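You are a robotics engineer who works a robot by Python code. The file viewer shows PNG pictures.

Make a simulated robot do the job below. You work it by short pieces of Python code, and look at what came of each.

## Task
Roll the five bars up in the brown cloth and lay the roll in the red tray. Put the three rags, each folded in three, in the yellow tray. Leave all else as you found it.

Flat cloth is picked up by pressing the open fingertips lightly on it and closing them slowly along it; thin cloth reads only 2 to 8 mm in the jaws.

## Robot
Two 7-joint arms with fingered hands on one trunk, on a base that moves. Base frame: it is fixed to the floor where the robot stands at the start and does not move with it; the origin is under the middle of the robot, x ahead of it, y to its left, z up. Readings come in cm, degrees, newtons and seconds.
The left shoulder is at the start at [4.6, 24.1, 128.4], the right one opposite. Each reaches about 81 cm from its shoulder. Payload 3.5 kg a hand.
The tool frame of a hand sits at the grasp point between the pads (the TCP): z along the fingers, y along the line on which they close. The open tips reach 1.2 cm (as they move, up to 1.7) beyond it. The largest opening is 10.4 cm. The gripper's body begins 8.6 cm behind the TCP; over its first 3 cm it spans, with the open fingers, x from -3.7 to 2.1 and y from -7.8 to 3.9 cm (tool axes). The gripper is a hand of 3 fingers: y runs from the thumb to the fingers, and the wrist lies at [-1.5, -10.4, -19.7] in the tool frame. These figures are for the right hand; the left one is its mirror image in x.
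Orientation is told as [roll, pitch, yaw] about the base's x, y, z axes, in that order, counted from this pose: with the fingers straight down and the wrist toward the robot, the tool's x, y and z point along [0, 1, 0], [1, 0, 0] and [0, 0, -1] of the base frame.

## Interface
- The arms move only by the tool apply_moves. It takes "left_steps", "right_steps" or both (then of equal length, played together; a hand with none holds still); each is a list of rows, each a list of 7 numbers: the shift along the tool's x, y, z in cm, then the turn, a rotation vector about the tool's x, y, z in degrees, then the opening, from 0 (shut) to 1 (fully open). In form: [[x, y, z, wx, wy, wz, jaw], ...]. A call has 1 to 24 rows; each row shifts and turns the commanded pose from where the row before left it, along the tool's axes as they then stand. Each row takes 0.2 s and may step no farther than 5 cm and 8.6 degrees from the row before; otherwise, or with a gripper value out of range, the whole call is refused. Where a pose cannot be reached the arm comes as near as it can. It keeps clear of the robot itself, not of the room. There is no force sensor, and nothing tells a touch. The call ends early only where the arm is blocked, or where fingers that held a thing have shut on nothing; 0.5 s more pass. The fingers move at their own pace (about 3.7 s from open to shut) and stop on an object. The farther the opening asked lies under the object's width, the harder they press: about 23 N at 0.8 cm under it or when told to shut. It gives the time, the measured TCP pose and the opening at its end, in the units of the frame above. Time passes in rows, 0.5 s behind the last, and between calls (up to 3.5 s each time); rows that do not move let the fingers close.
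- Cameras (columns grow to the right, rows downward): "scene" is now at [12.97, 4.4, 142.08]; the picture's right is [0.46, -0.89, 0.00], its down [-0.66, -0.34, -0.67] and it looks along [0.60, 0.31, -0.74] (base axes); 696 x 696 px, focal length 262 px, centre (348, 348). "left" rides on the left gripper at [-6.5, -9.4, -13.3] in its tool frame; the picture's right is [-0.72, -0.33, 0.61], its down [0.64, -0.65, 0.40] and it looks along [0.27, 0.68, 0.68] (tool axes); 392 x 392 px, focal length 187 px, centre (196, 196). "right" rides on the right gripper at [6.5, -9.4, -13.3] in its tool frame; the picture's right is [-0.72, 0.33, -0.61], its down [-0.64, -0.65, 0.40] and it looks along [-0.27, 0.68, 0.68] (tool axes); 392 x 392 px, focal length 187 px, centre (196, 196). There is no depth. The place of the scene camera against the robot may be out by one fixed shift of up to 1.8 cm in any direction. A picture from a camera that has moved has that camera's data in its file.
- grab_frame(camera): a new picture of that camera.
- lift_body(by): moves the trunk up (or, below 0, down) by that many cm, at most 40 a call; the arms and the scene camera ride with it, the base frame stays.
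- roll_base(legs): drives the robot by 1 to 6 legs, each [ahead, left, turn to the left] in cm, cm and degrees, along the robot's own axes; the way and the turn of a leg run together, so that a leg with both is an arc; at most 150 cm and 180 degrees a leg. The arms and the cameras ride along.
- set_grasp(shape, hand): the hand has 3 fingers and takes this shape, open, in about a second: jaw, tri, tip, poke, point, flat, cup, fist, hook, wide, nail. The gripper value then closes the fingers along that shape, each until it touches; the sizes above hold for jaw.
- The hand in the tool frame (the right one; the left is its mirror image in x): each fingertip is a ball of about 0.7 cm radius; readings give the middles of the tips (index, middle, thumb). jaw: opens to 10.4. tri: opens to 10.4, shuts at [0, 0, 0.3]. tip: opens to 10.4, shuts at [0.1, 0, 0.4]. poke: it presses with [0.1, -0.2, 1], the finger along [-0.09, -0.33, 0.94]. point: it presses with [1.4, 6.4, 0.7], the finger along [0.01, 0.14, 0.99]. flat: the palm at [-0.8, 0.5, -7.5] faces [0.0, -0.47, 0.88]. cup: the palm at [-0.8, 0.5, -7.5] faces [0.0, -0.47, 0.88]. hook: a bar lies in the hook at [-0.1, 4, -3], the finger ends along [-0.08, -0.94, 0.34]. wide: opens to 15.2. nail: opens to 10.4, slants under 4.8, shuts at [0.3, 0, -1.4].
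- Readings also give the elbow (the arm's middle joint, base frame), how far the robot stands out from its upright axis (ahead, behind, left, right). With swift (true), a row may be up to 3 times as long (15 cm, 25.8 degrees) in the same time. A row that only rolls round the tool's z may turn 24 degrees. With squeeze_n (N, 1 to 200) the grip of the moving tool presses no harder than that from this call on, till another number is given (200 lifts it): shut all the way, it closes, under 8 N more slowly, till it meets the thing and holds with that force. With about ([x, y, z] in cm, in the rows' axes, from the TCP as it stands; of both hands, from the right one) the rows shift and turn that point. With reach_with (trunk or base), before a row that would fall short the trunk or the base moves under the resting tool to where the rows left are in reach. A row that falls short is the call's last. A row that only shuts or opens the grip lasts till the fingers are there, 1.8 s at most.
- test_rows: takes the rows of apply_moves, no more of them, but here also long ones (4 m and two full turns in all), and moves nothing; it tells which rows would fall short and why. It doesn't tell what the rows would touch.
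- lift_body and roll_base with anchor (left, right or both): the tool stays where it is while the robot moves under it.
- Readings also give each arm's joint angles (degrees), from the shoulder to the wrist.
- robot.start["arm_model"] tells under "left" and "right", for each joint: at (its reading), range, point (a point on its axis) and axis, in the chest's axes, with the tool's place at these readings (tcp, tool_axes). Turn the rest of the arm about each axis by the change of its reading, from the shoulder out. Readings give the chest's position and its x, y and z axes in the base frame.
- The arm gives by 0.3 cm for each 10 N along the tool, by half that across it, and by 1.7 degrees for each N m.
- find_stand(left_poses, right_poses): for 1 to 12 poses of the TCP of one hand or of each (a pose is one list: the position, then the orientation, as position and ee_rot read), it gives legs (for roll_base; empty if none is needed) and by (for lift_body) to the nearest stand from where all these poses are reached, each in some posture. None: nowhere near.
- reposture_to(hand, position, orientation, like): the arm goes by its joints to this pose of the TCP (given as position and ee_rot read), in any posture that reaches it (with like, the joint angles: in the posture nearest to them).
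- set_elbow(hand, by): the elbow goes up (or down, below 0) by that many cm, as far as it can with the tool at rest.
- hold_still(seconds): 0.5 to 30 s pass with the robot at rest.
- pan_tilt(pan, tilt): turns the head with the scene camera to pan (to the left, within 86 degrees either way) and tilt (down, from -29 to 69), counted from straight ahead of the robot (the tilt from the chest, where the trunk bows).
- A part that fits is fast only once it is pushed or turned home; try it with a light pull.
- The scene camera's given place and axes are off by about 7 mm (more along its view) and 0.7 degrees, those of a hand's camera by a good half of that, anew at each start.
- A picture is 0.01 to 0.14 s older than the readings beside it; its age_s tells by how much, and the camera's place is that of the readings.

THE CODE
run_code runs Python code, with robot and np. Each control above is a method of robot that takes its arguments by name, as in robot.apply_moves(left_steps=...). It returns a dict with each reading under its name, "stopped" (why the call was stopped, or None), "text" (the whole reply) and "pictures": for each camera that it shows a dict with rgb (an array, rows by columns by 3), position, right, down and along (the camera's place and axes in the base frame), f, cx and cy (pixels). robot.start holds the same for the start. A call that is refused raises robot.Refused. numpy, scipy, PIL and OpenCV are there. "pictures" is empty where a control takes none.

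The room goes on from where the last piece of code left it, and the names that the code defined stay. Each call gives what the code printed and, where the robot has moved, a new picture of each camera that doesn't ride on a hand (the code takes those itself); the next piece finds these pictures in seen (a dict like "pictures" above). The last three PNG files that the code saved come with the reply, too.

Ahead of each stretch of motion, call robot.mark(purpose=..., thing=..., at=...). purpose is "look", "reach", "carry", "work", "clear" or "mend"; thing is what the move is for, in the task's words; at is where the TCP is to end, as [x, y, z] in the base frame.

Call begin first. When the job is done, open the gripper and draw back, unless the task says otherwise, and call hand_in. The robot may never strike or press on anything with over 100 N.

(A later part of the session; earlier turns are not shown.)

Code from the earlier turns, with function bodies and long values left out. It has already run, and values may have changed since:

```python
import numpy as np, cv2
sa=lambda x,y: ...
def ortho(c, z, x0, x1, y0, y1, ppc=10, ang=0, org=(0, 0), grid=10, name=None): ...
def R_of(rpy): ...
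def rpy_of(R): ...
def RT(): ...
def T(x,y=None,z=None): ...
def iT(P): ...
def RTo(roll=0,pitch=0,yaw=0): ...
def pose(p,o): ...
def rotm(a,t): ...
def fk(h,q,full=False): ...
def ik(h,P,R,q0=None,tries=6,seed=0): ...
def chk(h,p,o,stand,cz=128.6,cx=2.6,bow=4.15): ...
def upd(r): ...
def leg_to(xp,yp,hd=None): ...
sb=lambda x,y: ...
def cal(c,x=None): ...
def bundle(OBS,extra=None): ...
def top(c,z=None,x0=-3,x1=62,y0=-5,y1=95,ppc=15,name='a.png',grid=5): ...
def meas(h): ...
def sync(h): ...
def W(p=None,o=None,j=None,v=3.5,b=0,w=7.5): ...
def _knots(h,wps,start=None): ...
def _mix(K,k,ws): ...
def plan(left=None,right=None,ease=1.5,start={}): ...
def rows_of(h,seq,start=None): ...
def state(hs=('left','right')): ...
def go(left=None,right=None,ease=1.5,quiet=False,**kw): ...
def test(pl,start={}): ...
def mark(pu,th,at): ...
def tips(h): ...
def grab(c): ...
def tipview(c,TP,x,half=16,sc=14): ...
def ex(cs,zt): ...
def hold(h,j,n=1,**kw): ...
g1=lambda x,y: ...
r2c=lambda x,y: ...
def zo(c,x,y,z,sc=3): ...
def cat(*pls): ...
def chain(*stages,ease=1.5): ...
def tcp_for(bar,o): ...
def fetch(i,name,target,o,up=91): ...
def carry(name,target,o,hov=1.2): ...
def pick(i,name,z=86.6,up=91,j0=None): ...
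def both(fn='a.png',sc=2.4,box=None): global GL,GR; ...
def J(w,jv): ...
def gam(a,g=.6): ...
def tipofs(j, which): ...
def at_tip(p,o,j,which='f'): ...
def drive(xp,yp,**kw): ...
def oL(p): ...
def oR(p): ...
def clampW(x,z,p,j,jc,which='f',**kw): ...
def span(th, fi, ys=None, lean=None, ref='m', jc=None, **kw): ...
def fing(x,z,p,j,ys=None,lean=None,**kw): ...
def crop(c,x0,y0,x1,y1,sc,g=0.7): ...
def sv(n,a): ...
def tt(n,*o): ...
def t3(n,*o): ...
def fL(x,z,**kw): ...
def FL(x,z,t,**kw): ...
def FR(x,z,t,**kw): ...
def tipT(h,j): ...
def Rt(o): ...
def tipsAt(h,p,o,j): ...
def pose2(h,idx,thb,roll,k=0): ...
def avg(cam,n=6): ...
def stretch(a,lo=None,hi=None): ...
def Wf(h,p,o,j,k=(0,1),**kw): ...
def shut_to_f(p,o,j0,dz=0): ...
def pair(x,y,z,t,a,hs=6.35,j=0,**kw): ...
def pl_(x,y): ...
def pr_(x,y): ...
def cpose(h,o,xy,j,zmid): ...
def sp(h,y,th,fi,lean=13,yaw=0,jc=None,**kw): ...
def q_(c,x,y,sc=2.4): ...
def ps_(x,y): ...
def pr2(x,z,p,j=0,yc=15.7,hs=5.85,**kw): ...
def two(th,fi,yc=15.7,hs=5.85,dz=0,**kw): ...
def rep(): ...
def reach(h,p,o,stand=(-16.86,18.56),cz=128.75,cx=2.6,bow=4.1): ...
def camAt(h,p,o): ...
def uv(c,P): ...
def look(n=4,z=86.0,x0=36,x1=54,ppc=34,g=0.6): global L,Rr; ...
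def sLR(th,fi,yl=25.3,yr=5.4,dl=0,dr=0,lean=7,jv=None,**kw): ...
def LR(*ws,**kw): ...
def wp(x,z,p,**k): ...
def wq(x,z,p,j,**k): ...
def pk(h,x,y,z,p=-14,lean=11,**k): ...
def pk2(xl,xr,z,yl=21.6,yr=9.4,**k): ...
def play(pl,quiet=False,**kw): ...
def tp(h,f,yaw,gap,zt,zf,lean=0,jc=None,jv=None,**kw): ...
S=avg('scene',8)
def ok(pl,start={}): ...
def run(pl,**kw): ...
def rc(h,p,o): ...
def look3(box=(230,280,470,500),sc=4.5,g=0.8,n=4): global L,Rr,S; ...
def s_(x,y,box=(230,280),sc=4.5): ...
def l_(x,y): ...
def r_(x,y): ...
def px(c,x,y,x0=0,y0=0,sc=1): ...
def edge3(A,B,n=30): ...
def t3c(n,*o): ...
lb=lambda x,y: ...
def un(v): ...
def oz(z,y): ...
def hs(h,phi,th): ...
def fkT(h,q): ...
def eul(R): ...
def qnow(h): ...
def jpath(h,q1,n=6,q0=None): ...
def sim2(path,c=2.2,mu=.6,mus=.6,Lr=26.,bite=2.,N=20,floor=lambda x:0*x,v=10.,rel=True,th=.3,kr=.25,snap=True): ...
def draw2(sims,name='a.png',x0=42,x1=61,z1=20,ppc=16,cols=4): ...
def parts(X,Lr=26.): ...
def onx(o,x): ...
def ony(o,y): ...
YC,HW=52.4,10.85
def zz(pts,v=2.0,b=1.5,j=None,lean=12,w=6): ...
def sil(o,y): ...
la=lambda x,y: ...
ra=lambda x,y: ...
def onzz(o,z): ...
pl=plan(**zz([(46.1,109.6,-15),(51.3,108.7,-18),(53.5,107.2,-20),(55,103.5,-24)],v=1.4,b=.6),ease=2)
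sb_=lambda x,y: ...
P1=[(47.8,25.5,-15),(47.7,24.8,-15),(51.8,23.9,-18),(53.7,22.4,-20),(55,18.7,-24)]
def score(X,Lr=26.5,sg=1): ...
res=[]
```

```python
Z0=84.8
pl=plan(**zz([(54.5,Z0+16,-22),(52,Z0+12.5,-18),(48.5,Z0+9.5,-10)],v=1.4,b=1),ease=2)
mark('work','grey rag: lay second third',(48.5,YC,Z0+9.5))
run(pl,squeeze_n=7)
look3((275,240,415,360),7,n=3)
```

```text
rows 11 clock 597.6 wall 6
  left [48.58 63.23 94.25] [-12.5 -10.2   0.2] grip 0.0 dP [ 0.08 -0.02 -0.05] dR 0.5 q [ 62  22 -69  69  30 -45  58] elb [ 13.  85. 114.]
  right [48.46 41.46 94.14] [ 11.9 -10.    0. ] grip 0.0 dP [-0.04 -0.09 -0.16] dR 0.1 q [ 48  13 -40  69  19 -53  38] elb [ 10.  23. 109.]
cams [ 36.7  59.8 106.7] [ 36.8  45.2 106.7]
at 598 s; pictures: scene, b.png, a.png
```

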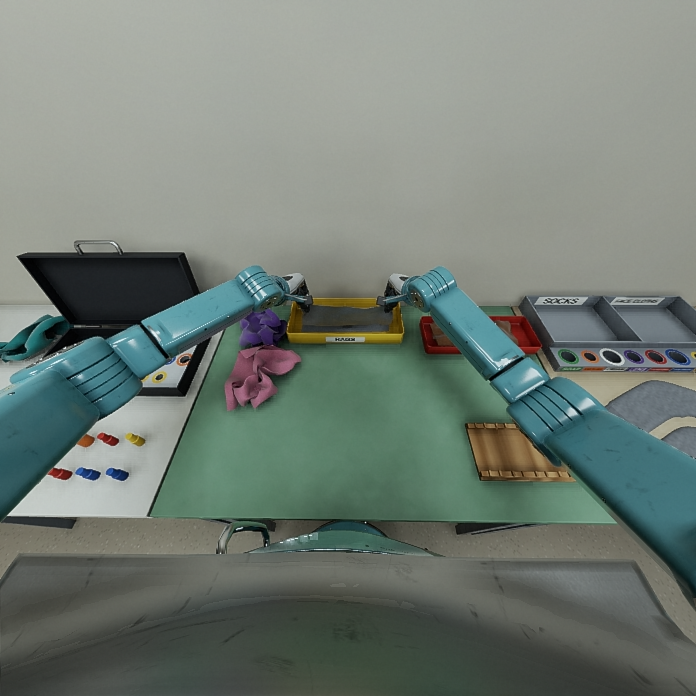

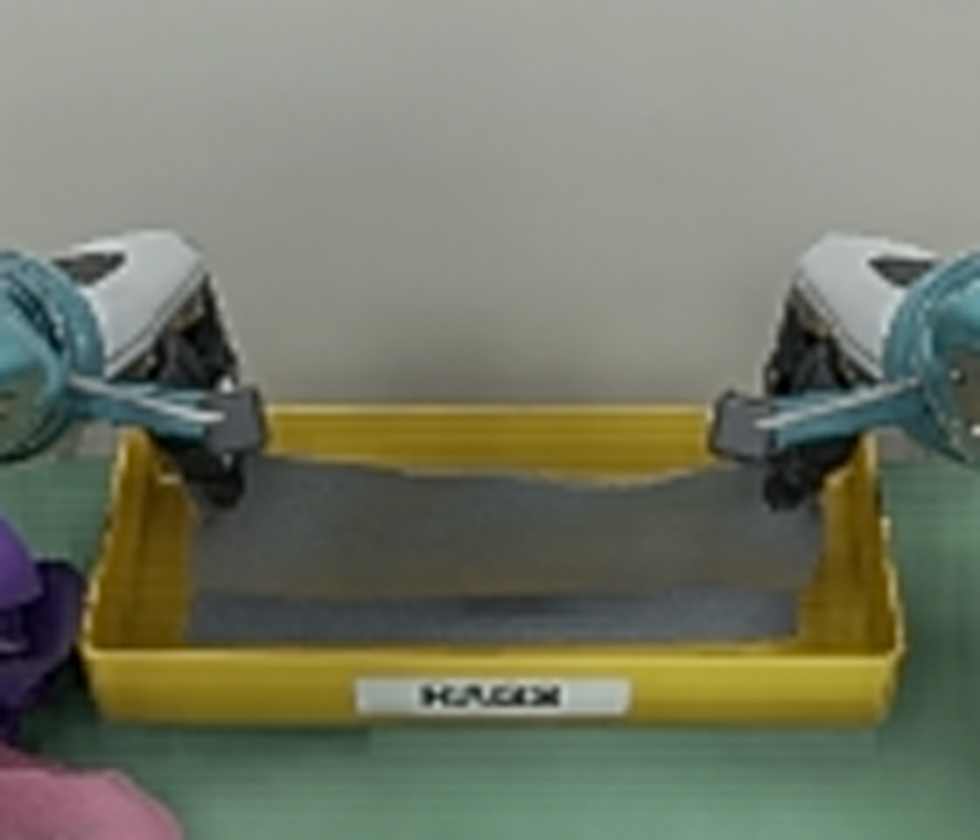

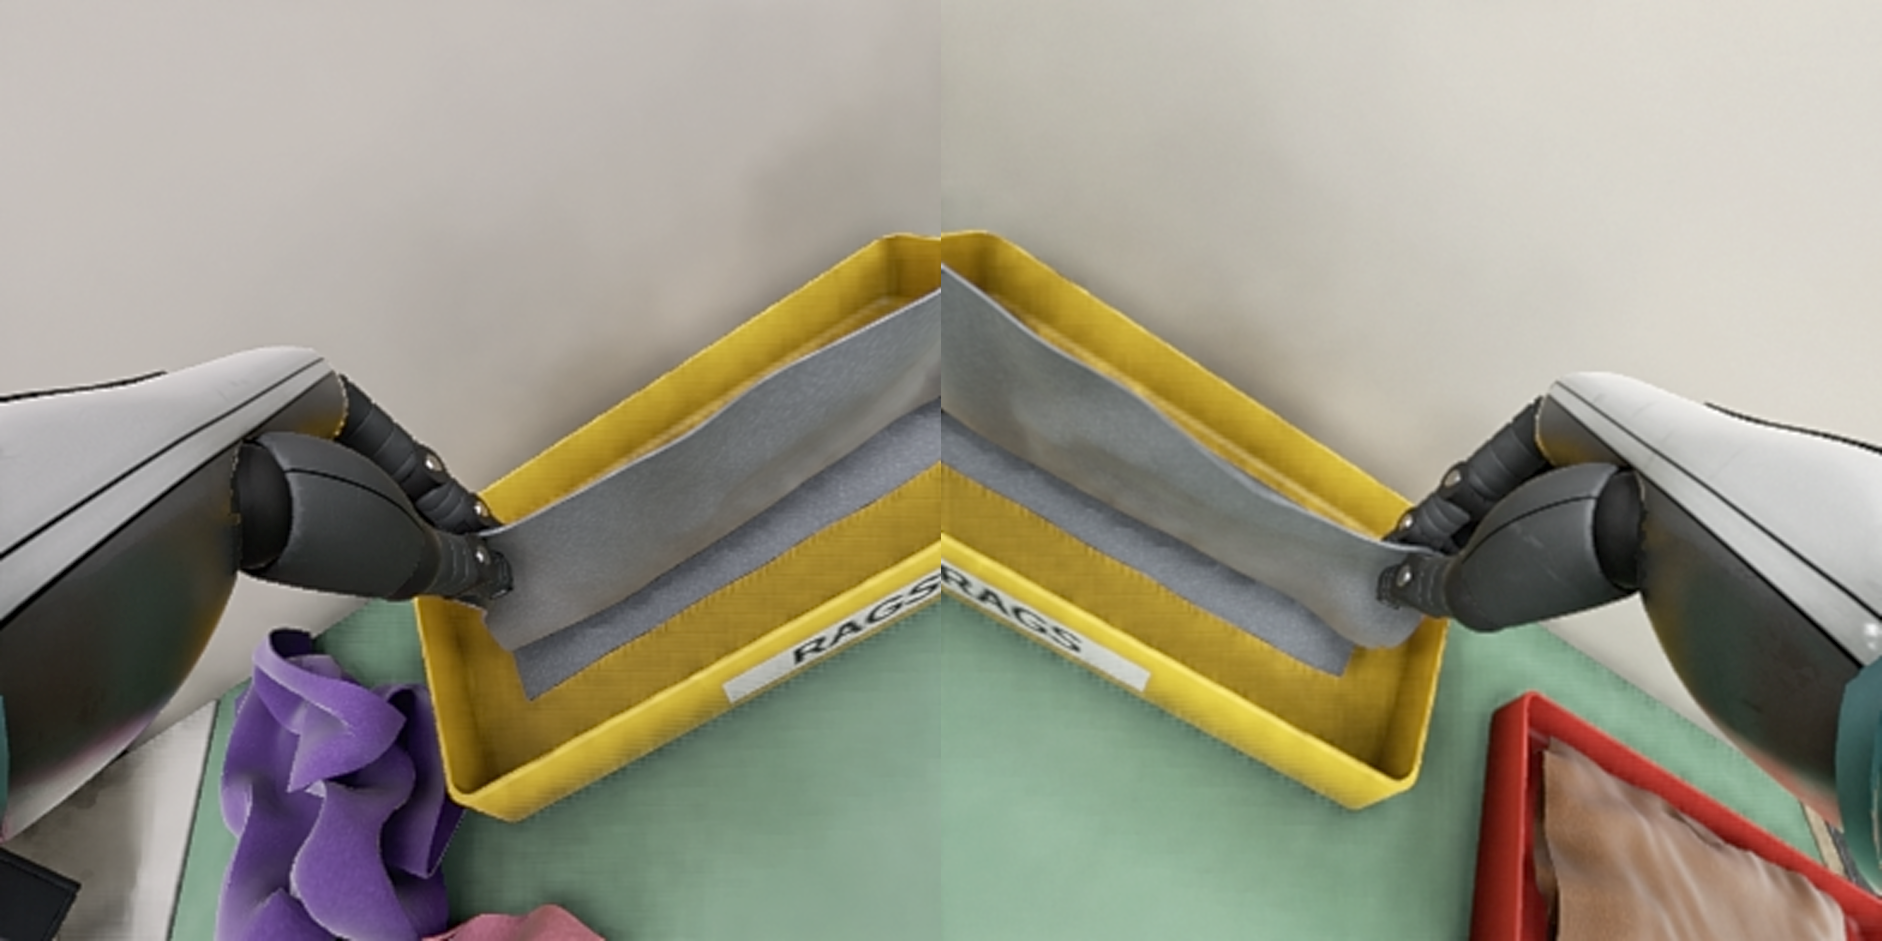

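```python
sb_=lambda x,y:px(S,x,y,275,240,7)
print('edge',[onzz(u,84.45).round(1).tolist() for u in [l_(527,700),l_(740,580),r_(1100,553),r_(1342,677),sb_(490,643)]])
for nm,o in [('S left',sb_(230,591)),('S mid',sb_(490,596)),('S r',sb_(740,589)),('L',l_(560,632)),('L2',l_(760,514)),('R',r_(1100,513)),('R2',r_(1290,598))]:
    p,q=onx(o,48),onx(o,52);print(nm,'y',p[1].round(1),'z@48',(p[2]-84.3).round(2),'slope',((q[2]-p[2])/4).round(2))
P2=P1+[(54.5,16,-22),(52,12.5,-18),(48.5,9.4,-10)]
res=[]
for c,mu in((1.5,.7),(1.8,.7),(2.1,.7),(2.4,.7),(2.7,.7),(3,.7),(1.9,1),(2.4,1)):
    o=sim2(P2,c=c,mu=mu,mus=mu,Lr=26.5,rel=False,v=6);X=o[-1];res.append(('c=%.1f mu=%.1f'%(c,mu),o[-1:]));Y=X[:11]
    print(c,mu,'end',X[-1,0].round(1),[(Y[:,1]+k*(Y[:,0]-48)).min().round(2) for k in(1.07,1.55)])
draw2(res,z1=14)
```

```text
edge [[47.9, 66.3, 84.4], [48.0, 54.7, 84.4], [47.9, 52.9, 84.4], [48.6, 39.9, 84.4], [48.0, 53.3, 84.4]]
S left y 64.0 z@48 3.33 slope -1.07
S mid y 53.2 z@48 3.08 slope -1.07
S r y 42.9 z@48 3.55 slope -1.06
L y 62.7 z@48 3.86 slope -1.68
L2 y 53.1 z@48 4.02 slope -1.67
R y 53.2 z@48 3.0 slope -1.74
R2 y 44.5 z@48 4.79 slope -1.58
1.5 0.7 end 49.4 [np.float64(3.37), np.float64(4.42)]
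1.8 0.7 end 49.3 [np.float64(3.38), np.float64(4.39)]
2.1 0.7 end 48.0 [np.float64(3.18), np.float64(4.06)]
2.4 0.7 end 47.9 [np.float64(6.62), np.float64(7.82)]
2.7 0.7 end 47.9 [np.float64(8.13), np.float64(9.28)]
3 0.7 end 47.9 [np.float64(9.15), np.float64(10.03)]
1.9 1 end 48.1 [np.float64(3.11), np.float64(3.96)]
2.4 1 end 47.9 [np.float64(6.64), np.float64(7.84)]
at 598 s; pictures: a.png
```

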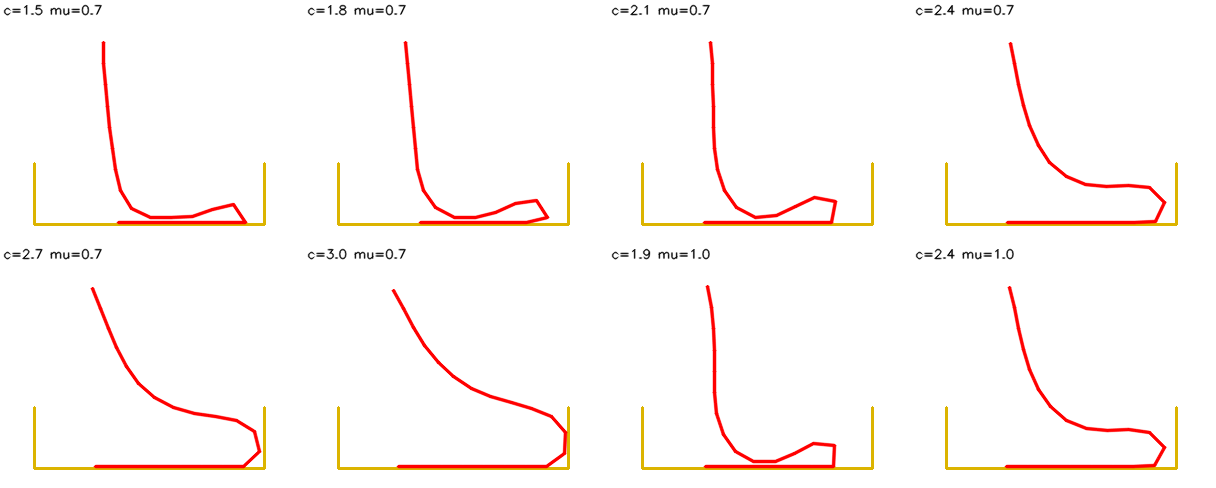

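```python
res=[]
for nm,rest in [('C',[(50,7,-10),(53,5,-10),(55.3,3,-10)]),('D',[(48.6,7.8,-10),(51.5,5.5,-10),(54.8,2.8,-10)]),('E',[(49.3,7.3,-10),(52.5,5,-10),(55,2.6,-10)])]:
  for c,mu in((2.1,.7),(1.9,1),(1.6,1.3),(2.2,1.1)):
    o=sim2(P2+rest,c=c,mu=mu,mus=mu,Lr=26.5,v=6);res.append(('%s c=%.1f mu=%.2f'%(nm,c,mu),o[7:]));print(nm,c,mu,parts(o[-1],26.5),score(o[-1]))
draw2(res,cols=4,ppc=18,z1=12)
pl=plan(**zz([(49.3,Z0+7.3,-10),(52.5,Z0+5,-10),(55,Z0+2.8,-12)],v=1.3,b=1),ease=2);test(pl)
```

```text
C 2.1 0.7 ([8.0, 9.3, 9.3], [56.4, 49.0, 57.2, 48.0], np.float64(2.3)) 0.7
C 1.9 1 ([9.3, 7.9, 9.3], [56.8, 48.9, 56.7, 48.1], np.float64(1.9)) 0.16
C 1.6 1.3 ([9.3, 7.9, 9.3], [57.9, 49.2, 57.2, 48.0], np.float64(1.5)) 0.46
C 2.2 1.1 ([8.0, 8.0, 10.6], [57.1, 50.1, 57.6, 47.9], np.float64(2.6)) 1.15
D 2.1 0.7 ([8.0, 9.3, 9.3], [56.2, 48.8, 57.2, 48.0], np.float64(2.3)) 0.72
D 1.9 1 ([8.0, 9.3, 9.3], [56.5, 48.8, 56.7, 48.1], np.float64(1.9)) 0.28
D 1.6 1.3 ([9.3, 7.9, 9.3], [57.3, 49.2, 57.1, 48.0], np.float64(1.7)) 0.32
D 2.2 1.1 ([8.0, 9.3, 9.3], [56.4, 49.4, 57.2, 47.9], np.float64(2.6)) 0.99
E 2.1 0.7 ([8.0, 9.3, 9.3], [56.6, 49.1, 57.2, 48.0], np.float64(2.3)) 0.66
E 1.9 1 ([9.3, 7.9, 9.3], [56.7, 48.9, 56.7, 48.1], np.float64(2.0)) 0.19
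E 1.6 1.3 ([9.3, 7.9, 9.3], [57.8, 49.2, 57.2, 48.0], np.float64(1.5)) 0.45
E 2.2 1.1 ([8.0, 8.0, 10.6], [56.9, 49.8, 57.3, 47.9], np.float64(2.6)) 1.05
10 rows: left hand would fall short: row 9 (row 9: the arm is stretched; short by 1.0 cm and 1.0 degrees; the last pose is in reach with the trunk moved by -10.0 cm; with reach_with the robot looks for a place from which the rows are in reach)
right hand would fall short: row 9 (row 9: the arm is stretched; short by 0.8 cm and 0.0 degrees; the last pose is in reach with the trunk moved by -10.0 cm; with reach_with the robot looks for a place from which the rows are in reach)
left fingertips at the last pose, as now bent (base frame): [[90.3, 77.0, 87.4], [89.7, 78.7, 86.9], [89.1, 77.5, 86.9]]
right fingertips at the last pose, as now bent (base frame): [[96.2, 57.6, 87.2], [96.6, 55.9, 86.8], [95.4, 56.6, 86.9]]
at 601 s; pictures: scene, a.png
```

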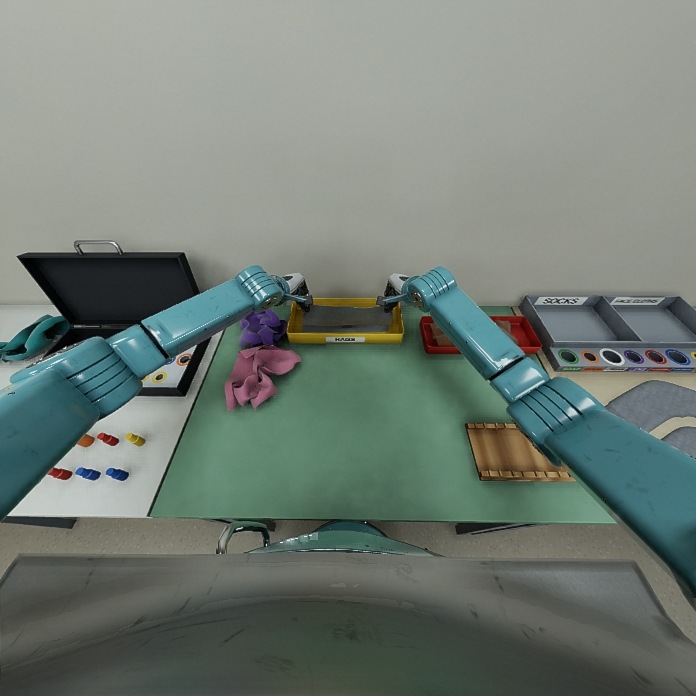

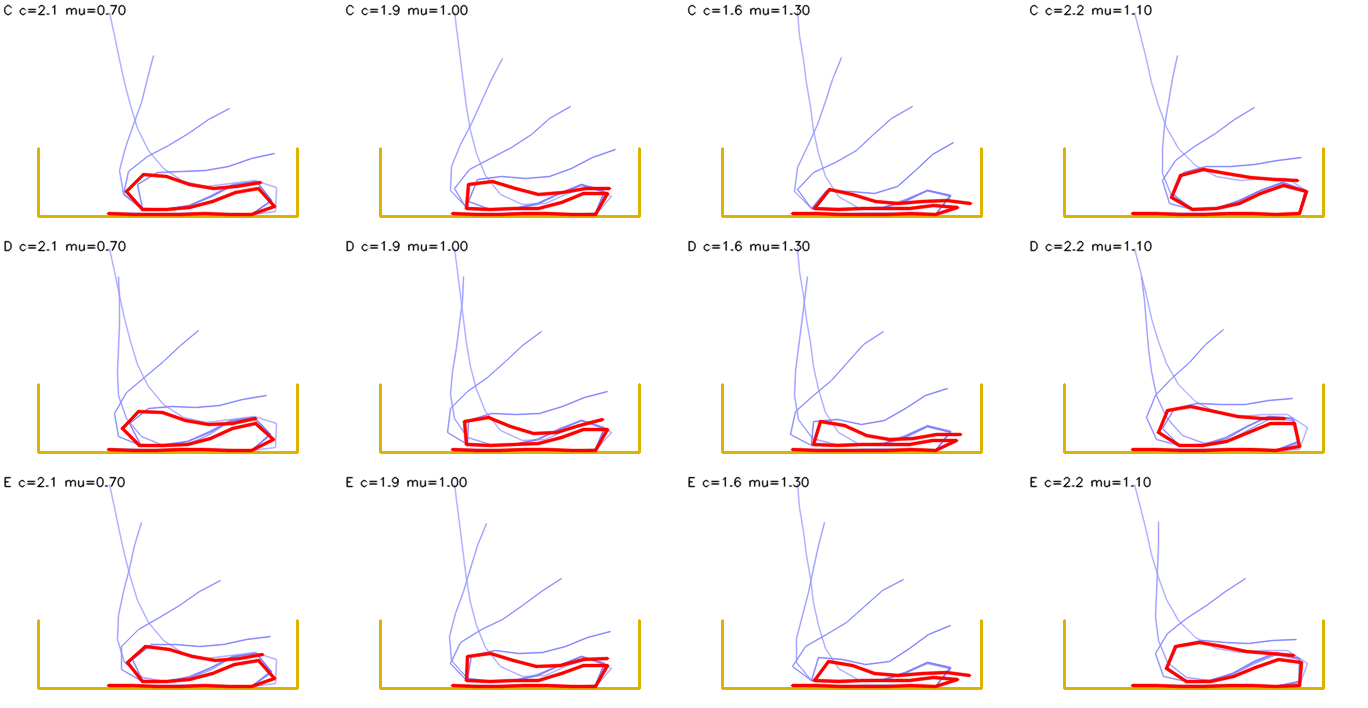

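```python
pl=plan(**zz([(48.9,Z0+7.5,-12),(52,Z0+5.2,-16),(54.6,Z0+3,-21)],v=1.3,b=1),ease=2)
mark('work','grey rag: lay last third',(54.6,YC,Z0+3))
run(pl,squeeze_n=7)
look3((275,250,415,360),7,n=3)
```

```text
rows 10 clock 603.8 wall 6
  left [54.73 63.31 87.82] [-12.2 -21.1   0.2] grip 0.0 dP [0.13 0.06 0.02] dR 0.2 q [ 61   4 -67  26  17 -13  58] elb [ 14.  76. 113.]
  right [54.62 41.46 87.7 ] [ 12.1 -20.7   0. ] grip 0.0 dP [ 0.02 -0.09 -0.1 ] dR 0.3 q [ 56   1 -41  27  14 -16  34] elb [ 13.  30. 112.]
cams [40.7 59.7 97.8] [40.8 45.1 97.9]
at 604 s; pictures: scene, b.png, a.png
```

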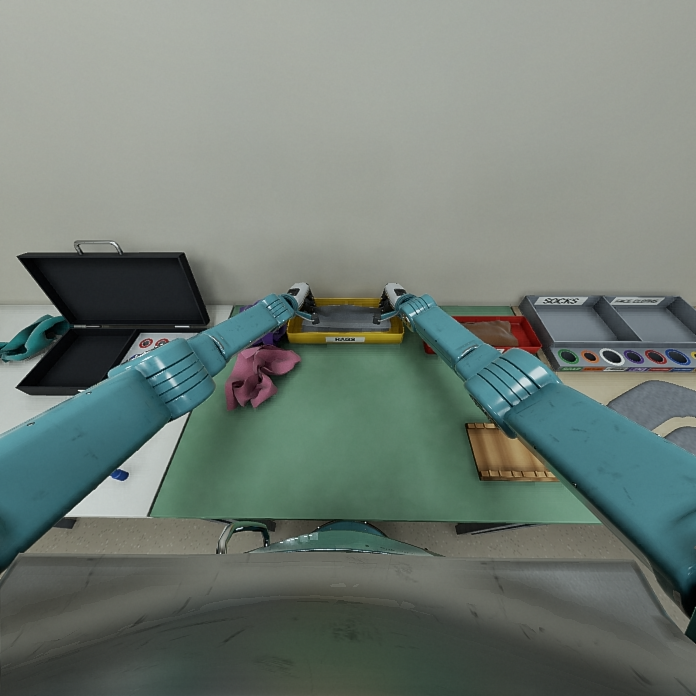

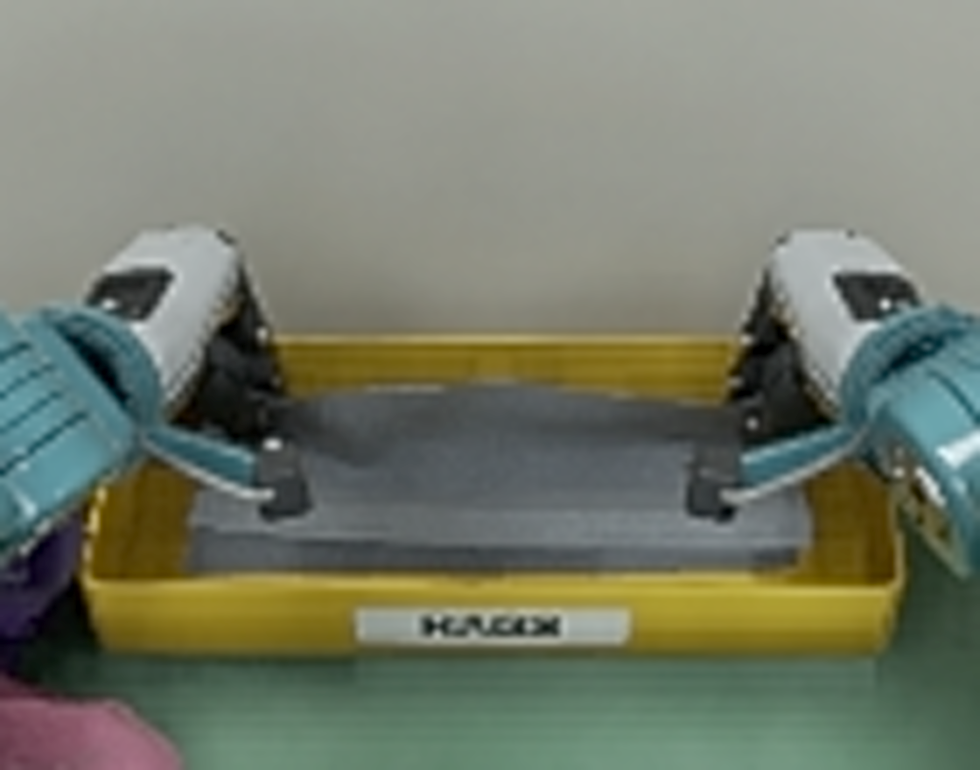

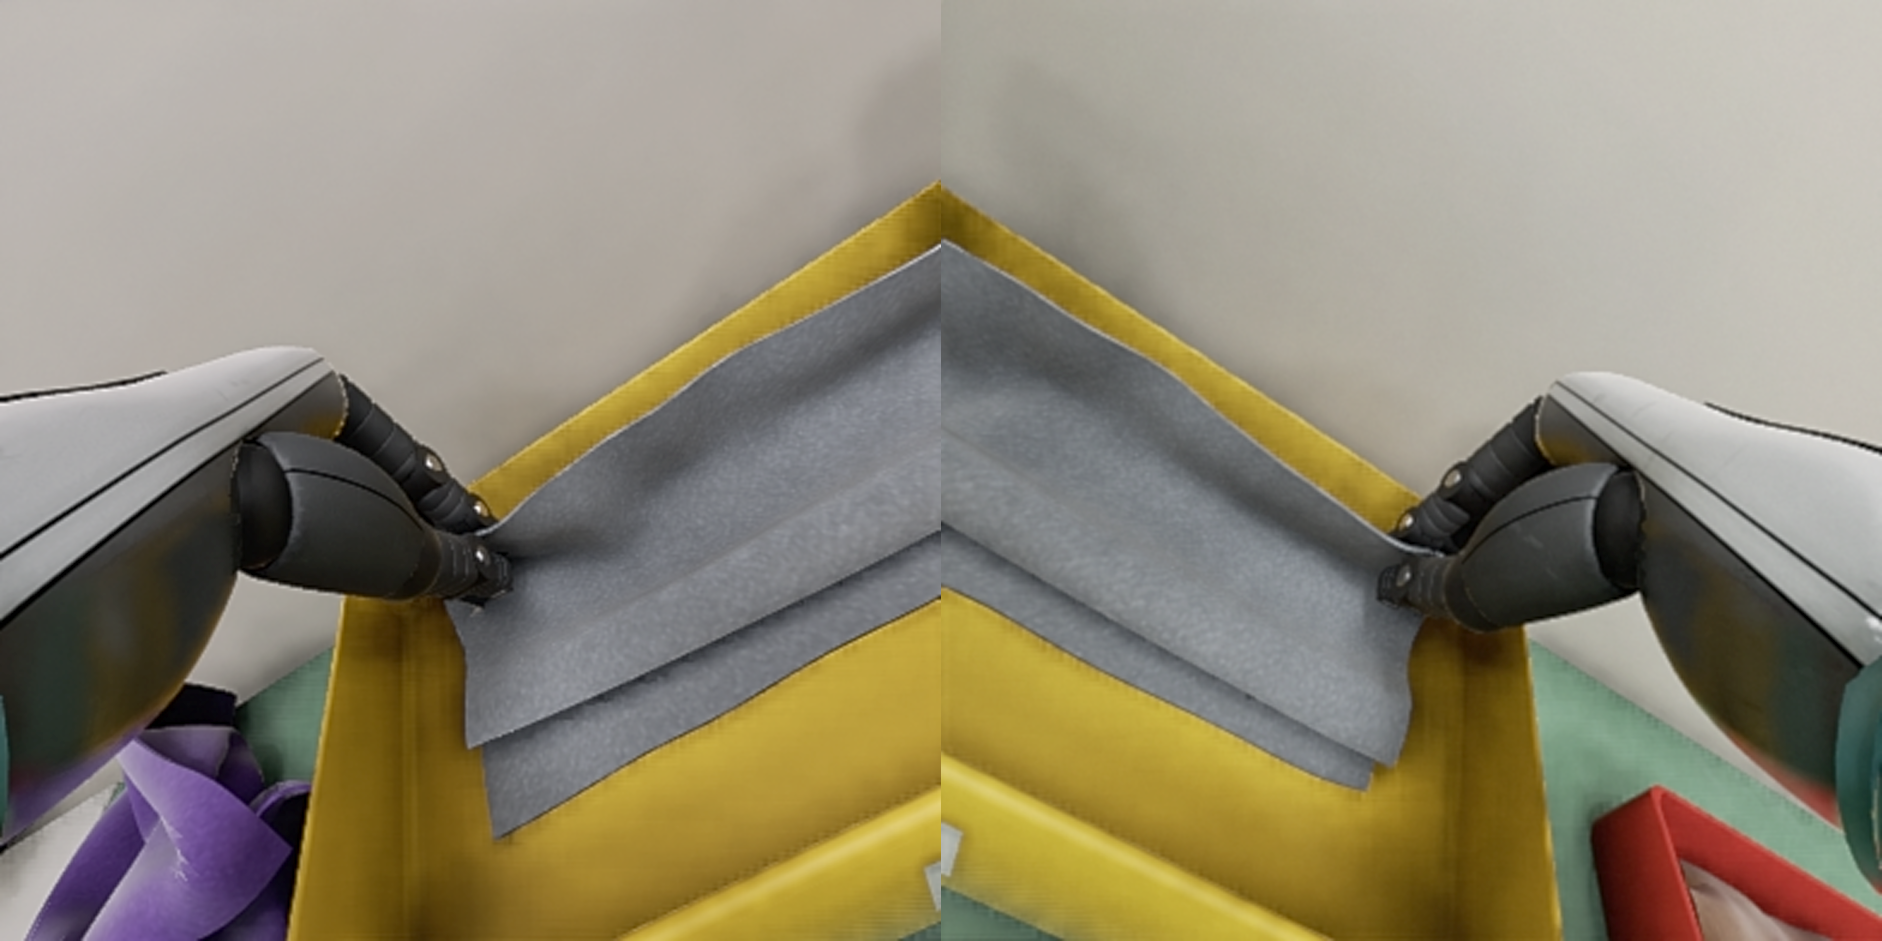

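```python
a=zz([(54.6,Z0+4,-21)],j=3.0,v=1,b=0);b=zz([(54.2,Z0+7,-20),(50,Z0+14,-10)],j=3.0,v=2.5,b=2)
pl=chain(dict(**a,ease=.5),dict(**b))
mark('clear','grey rag',(50,YC,Z0+14))
run(pl,squeeze_n=7)
look3((275,250,415,360),7,n=3)
```

```text
rows 12 clock 606.9 wall 5
  left [50.06 63.31 98.71] [-12.4 -10.1   0.3] grip 3.12 dP [ 0.06  0.06 -0.09] dR 0.5 q [ 67  22 -68  68  35 -49  55] elb [ 14.  85. 117.]
  right [50.02 41.45 98.62] [11.9 -9.8 -0.1] grip 3.0 dP [ 0.02 -0.1  -0.18] dR 0.3 q [ 54  13 -40  69  22 -58  37] elb [ 12.  23. 111.]
cams [ 38.2  59.8 111.2] [ 38.3  45.2 111.2]
at 607 s; pictures: scene, b.png, a.png
```

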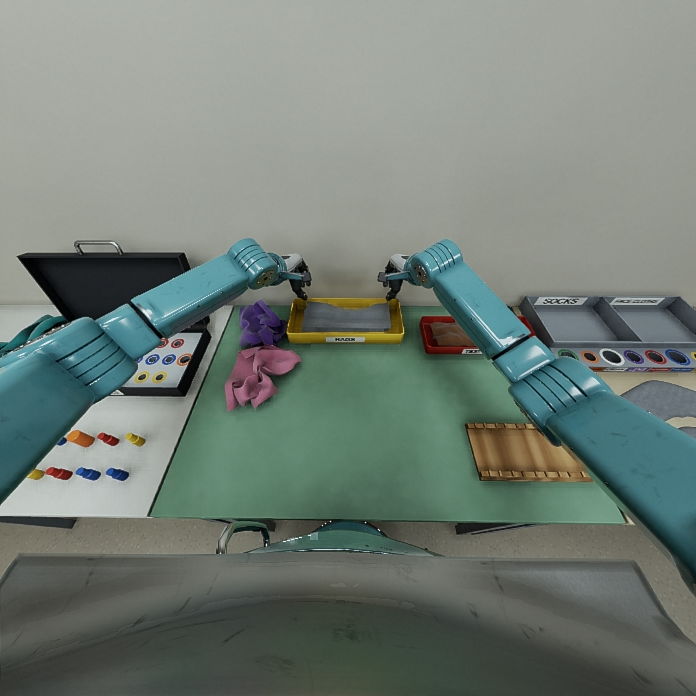

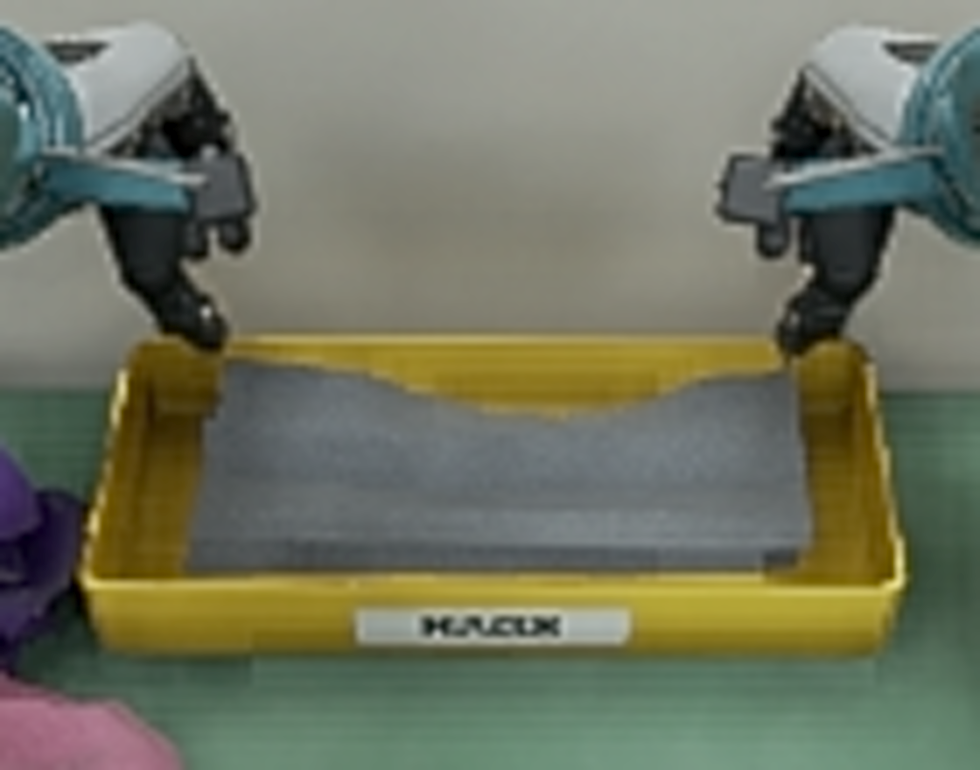

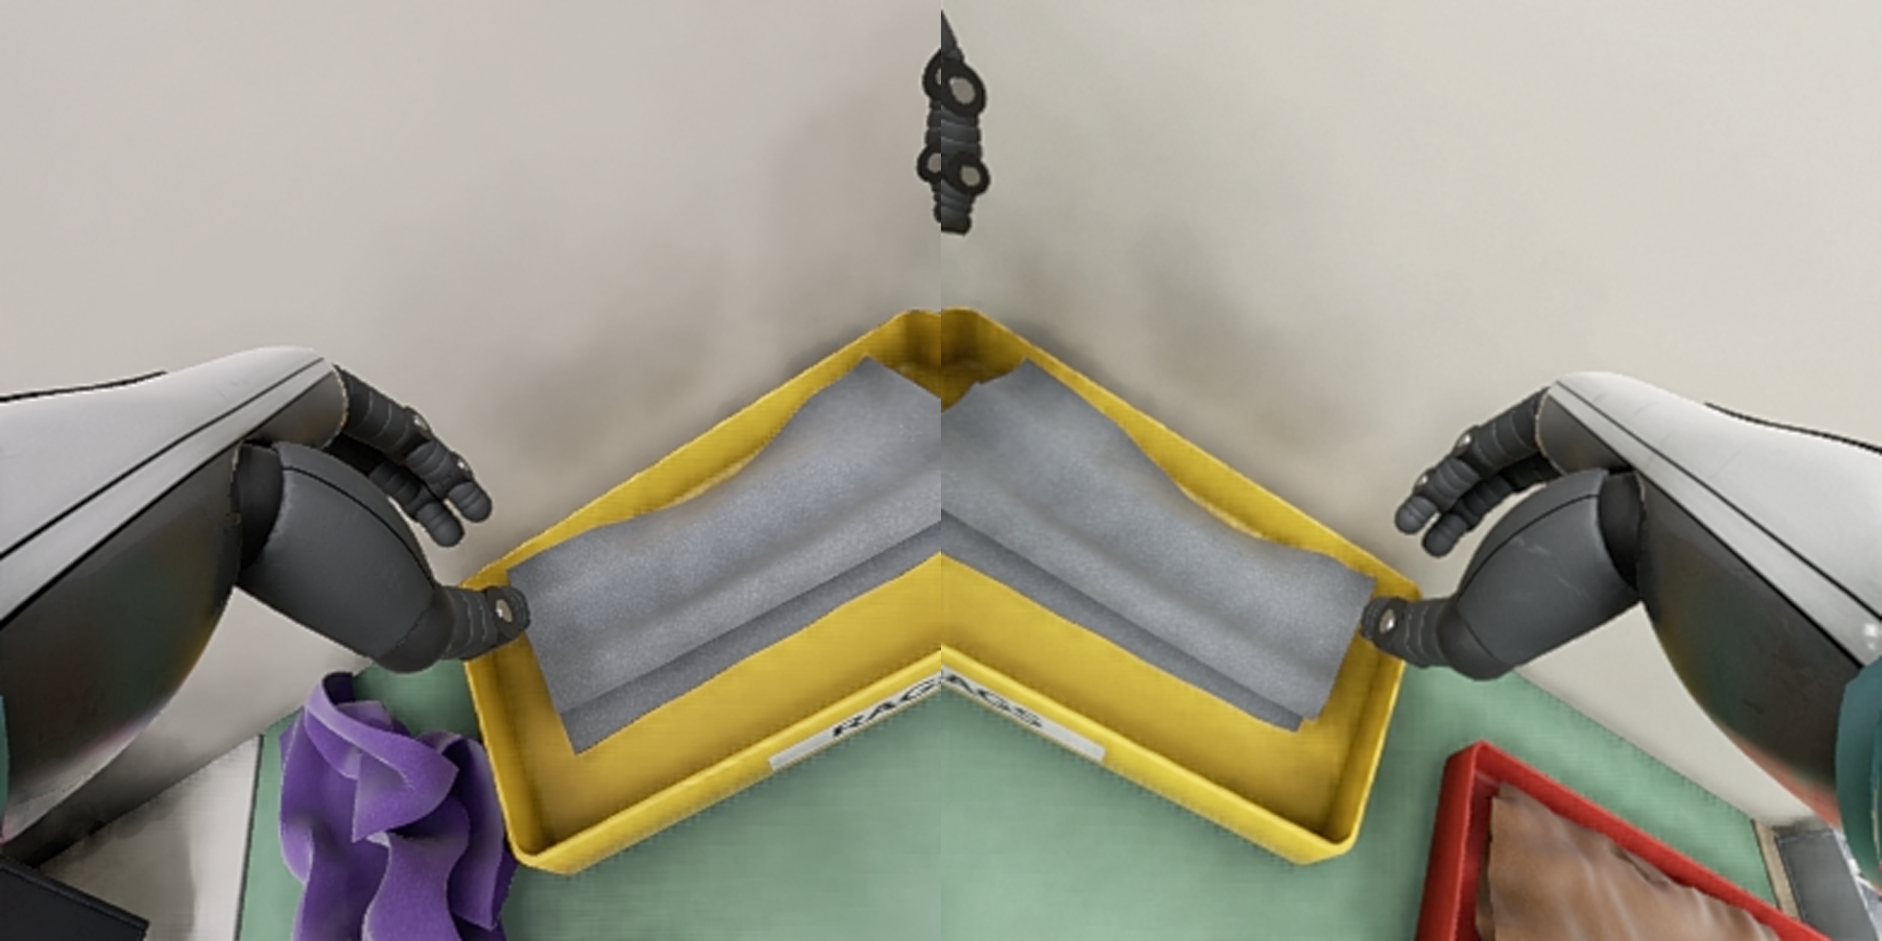

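```python
look3((275,250,415,360),7,n=4)
sb_=lambda x,y:px(S,x,y,275,250,7)
t3c('TL',l_(508,570),r_(1028,358),sb_(225,358));t3c('TR',l_(867,357),r_(1377,577),sb_(795,368))
edge3([l_(580,538),l_(640,518),l_(700,495),l_(760,450),l_(810,402)],[r_(1028,358),r_(1120,428),r_(1180,490),r_(1240,535),r_(1320,555),r_(1377,577)])
t3c('near fold L',l_(560,712),sb_(192,540));t3c('near fold R',r_(1316,720),sb_(812,548))
```

```text
cams [ 38.2  59.8 111.2] [ 38.3  45.2 111.2]
TL [58.38 65.25 87.34] [0.18, 0.02, 0.18]
TR [58.22 39.71 87.09] [0.05, 0.12, 0.13]
[59.8 59.9 84.5] 0.0
[58.2 55.8 85. ] 0.0
[57.8 51.8 84.5] 0.0
[51.1 51.7 94.2] 0.0
[58.5 43.2 85.9] 0.0
near fold L [50.33 66.35 83.94] [0.1, 0.1]
near fold R [49.58 39.28 84.44] [0.11, 0.11]
at 607 s; pictures: b.png, a.png
```

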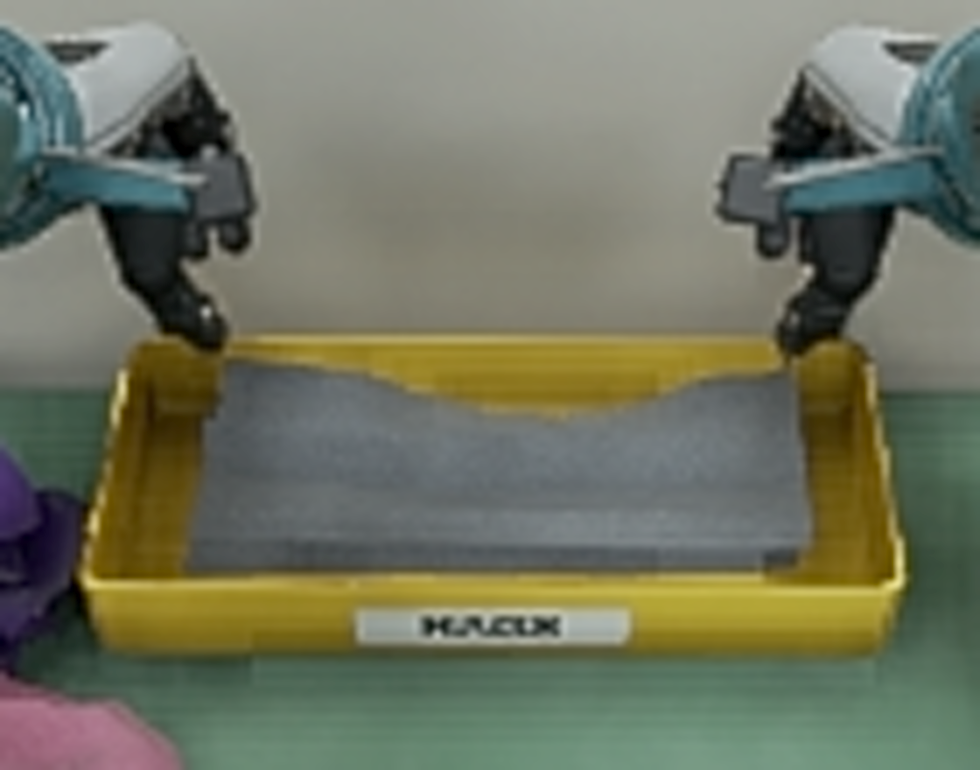

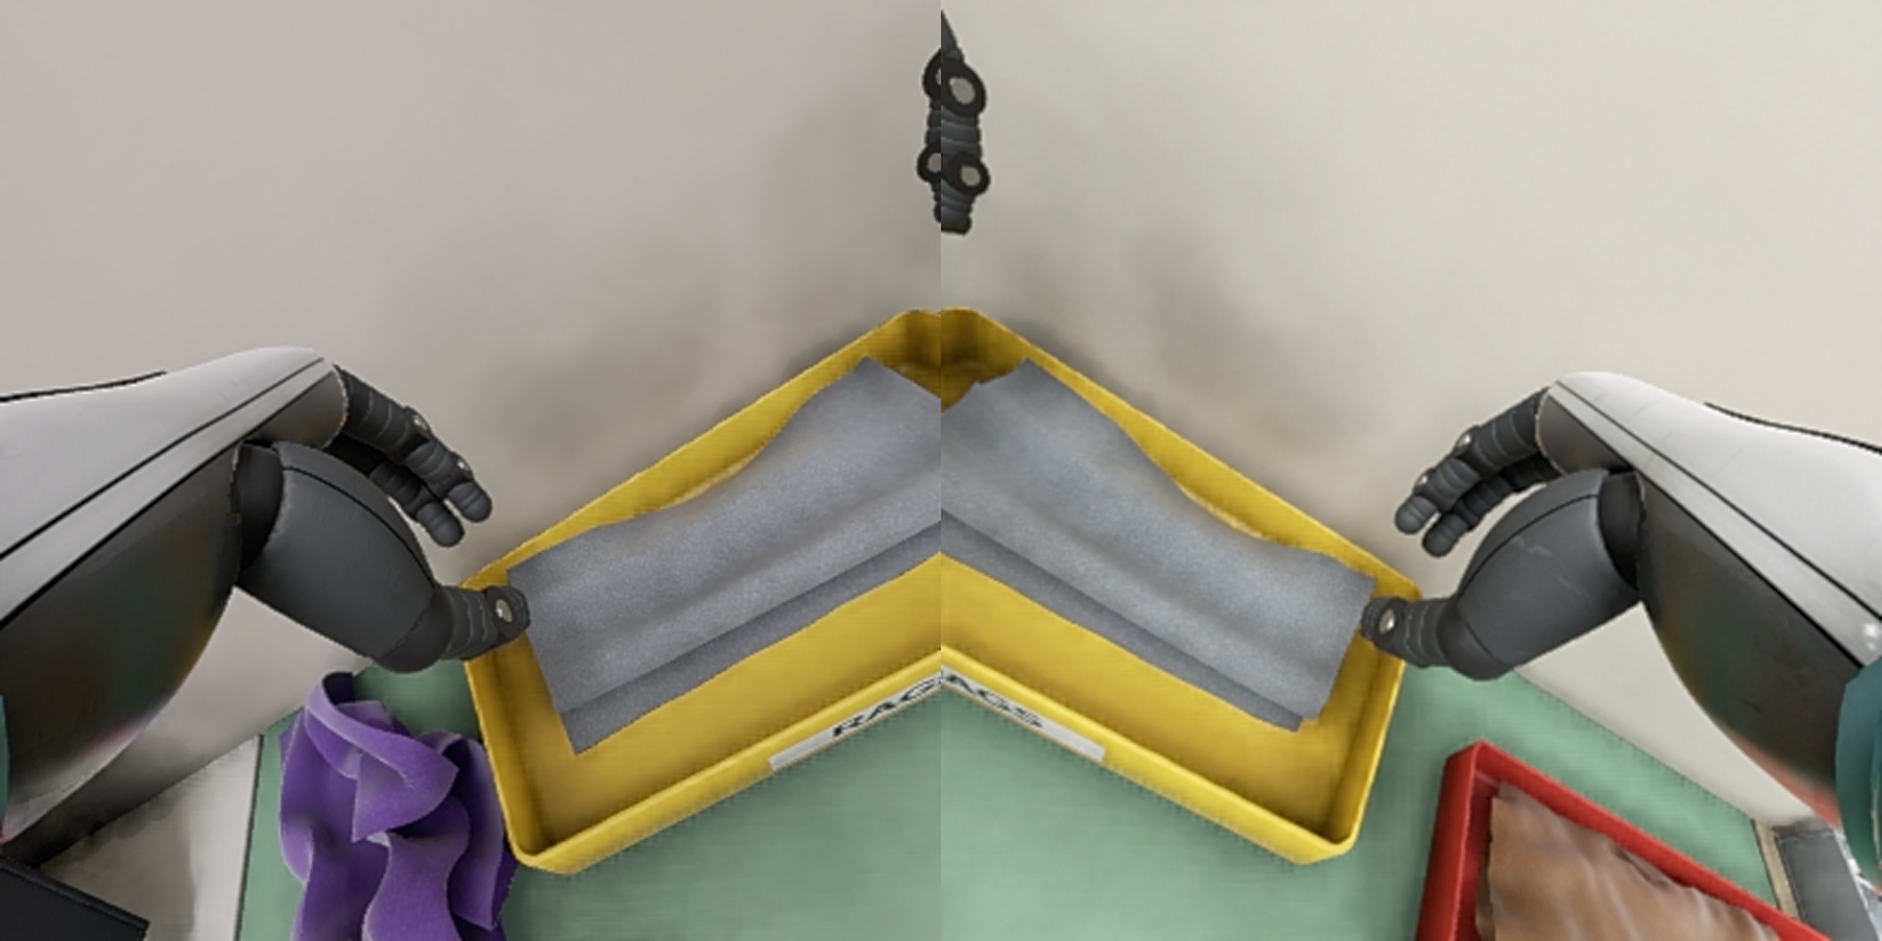

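```python
S=avg('scene',12)
sv('b.png',crop(S,210,290,320,420,8,.8))
top(S,86,15,62,58,92,22,'a.png',5);
```

```text
at 607 s; pictures: b.png, a.png
```

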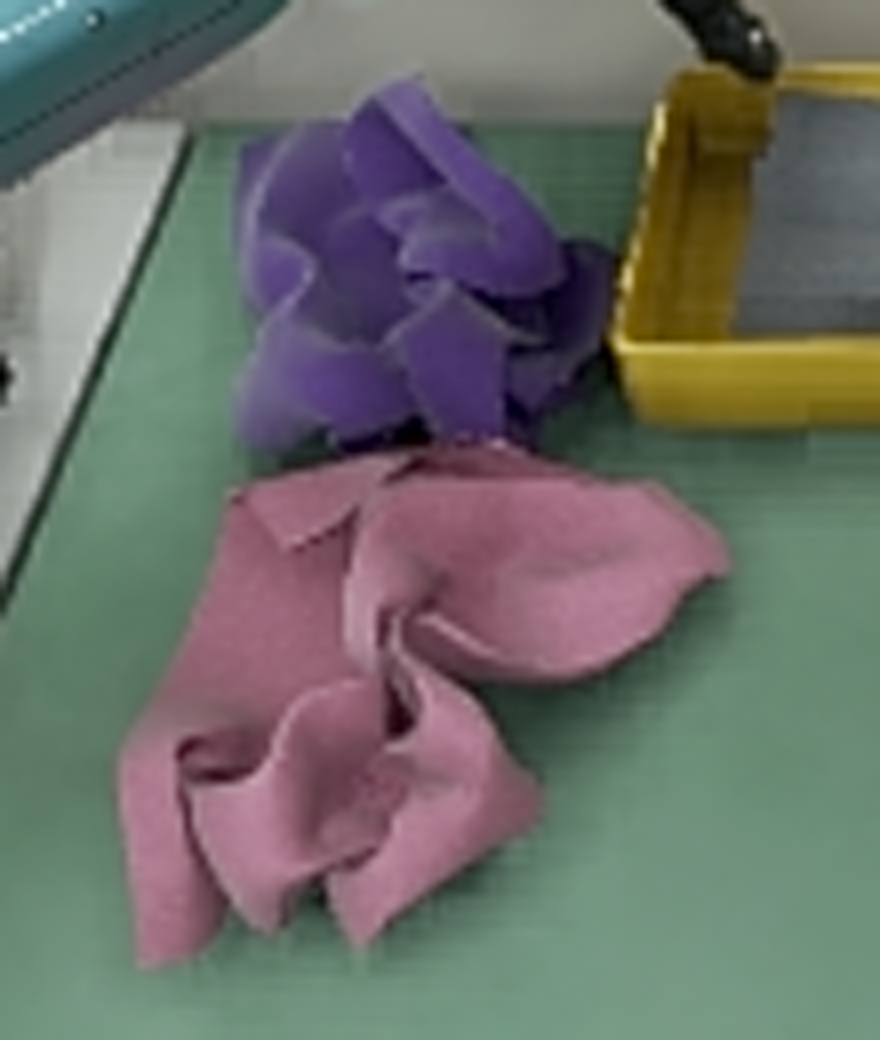

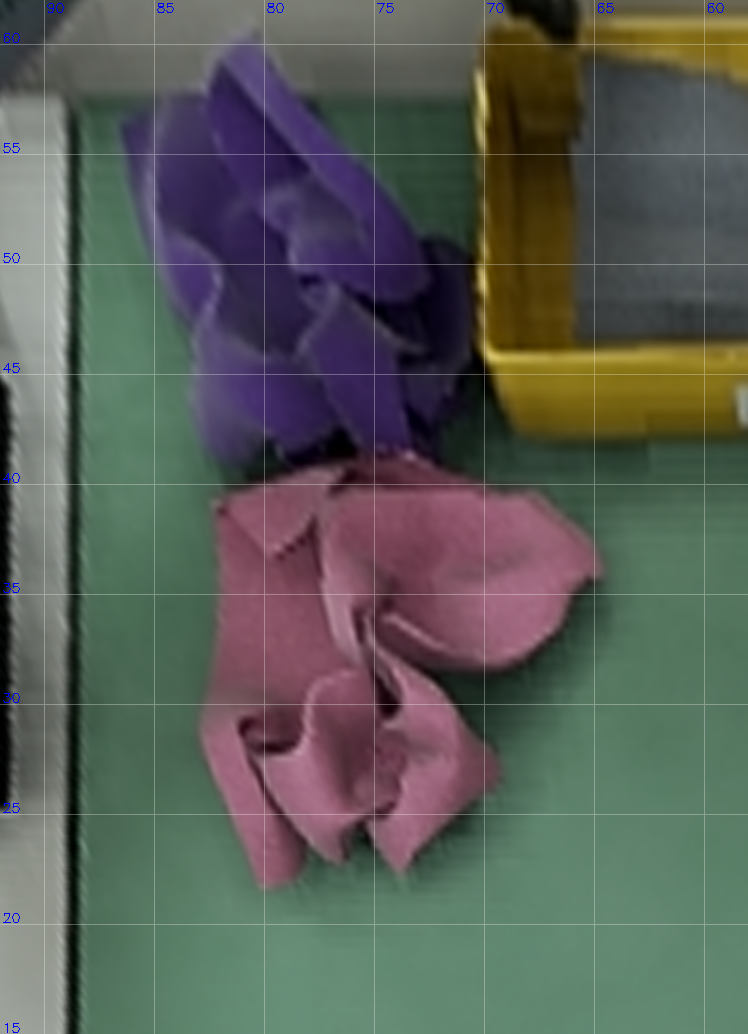

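```python
pts=[(23,74.5,86),(22.5,80,86),(36,65,86),(37,80,86),(28,70,86),(48,78,89)]
for h,p,o in [('left',(26,83,99),[-15,0,-15]),('left',(24,84,98),[-10,5,-10]),('left',(28,84,100),[-10,10,-20]),('right',(24,58,97),[20,-5,35]),('right',(26,56,95),[20,-10,50]),('right',(24,60,97),[10,0,30])]:
    c=camAt(h,p,o);print(h,p,o,c['position'].round(0),[uv(c,P)[0].round(0).astype(int).tolist() for P in pts],rc(h,p,o))
```

```text
left (26, 83, 99) [-15, 0, -15] [ 16.  83. 114.] [[295, 243], [270, 274], [268, 162], [206, 213], [286, 202], [178, 171]] (0.0, [20, 73, -27, 116, 73, -48, 21])
left (24, 84, 98) [-10, 5, -10] [ 15.  81. 113.] [[293, 217], [265, 247], [273, 134], [207, 188], [288, 176], [180, 145]] (0.0, [22, 76, -31, 120, 63, -53, 34])
left (28, 84, 100) [-10, 10, -20] [ 20.  82. 116.] [[305, 223], [285, 257], [266, 142], [211, 203], [291, 183], [173, 162]] (0.0, [56, 71, -59, 106, 80, -60, 16])
right (24, 58, 97) [20, -5, 35] [ 14.  53. 111.] [[110, 189], [95, 167], [201, 211], [166, 159], [150, 202], [212, 150]] (0.0, [53, 24, -72, 109, 39, -57, 50])
right (26, 56, 95) [20, -10, 50] [ 17.  48. 108.] [[120, 176], [114, 156], [204, 215], [182, 164], [154, 194], [229, 164]] (0.0, [50, 26, -66, 99, 61, -46, 14])
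right (24, 60, 97) [10, 0, 30] [ 14.  59. 111.] [[100, 179], [81, 151], [196, 204], [160, 142], [145, 194], [208, 135]] (0.0, [66, 15, -84, 106, 35, -69, 65])
at 607 s; pictures: none, as the robot has not moved
```

```python
pl=plan(left=[W((38,72,101),[-13,-5,-8],4,b=6),W((26,83,99),[-15,0,-15],4)],right=[W((37,49,100),[16,-8,18],4,b=6),W((24,58,97),[20,-5,35],4)])
mark('reach','pink rag',(26,83,99))
run(pl,squeeze_n=7)
look3((200,280,340,420),7,n=4)
```

```text
rows 11 clock 609.6 wall 2
  left [26.05 82.99 98.85] [-15.3   0.1 -15. ] grip 3.98 dP [ 0.05 -0.01 -0.15] dR 0.3 q [ 52  80 -66 115  75 -38  26] elb [ -6. 106. 124.]
  right [24.04 57.94 96.88] [19.7 -5.  34.9] grip 3.94 dP [ 0.04 -0.06 -0.12] dR 0.3 q [ 35  15 -50 110  34 -70  32] elb [  4.  22. 104.]
cams [ 16.2  82.8 113.3] [ 14.4  53.3 110.7]
at 610 s; pictures: scene, b.png, a.png
```

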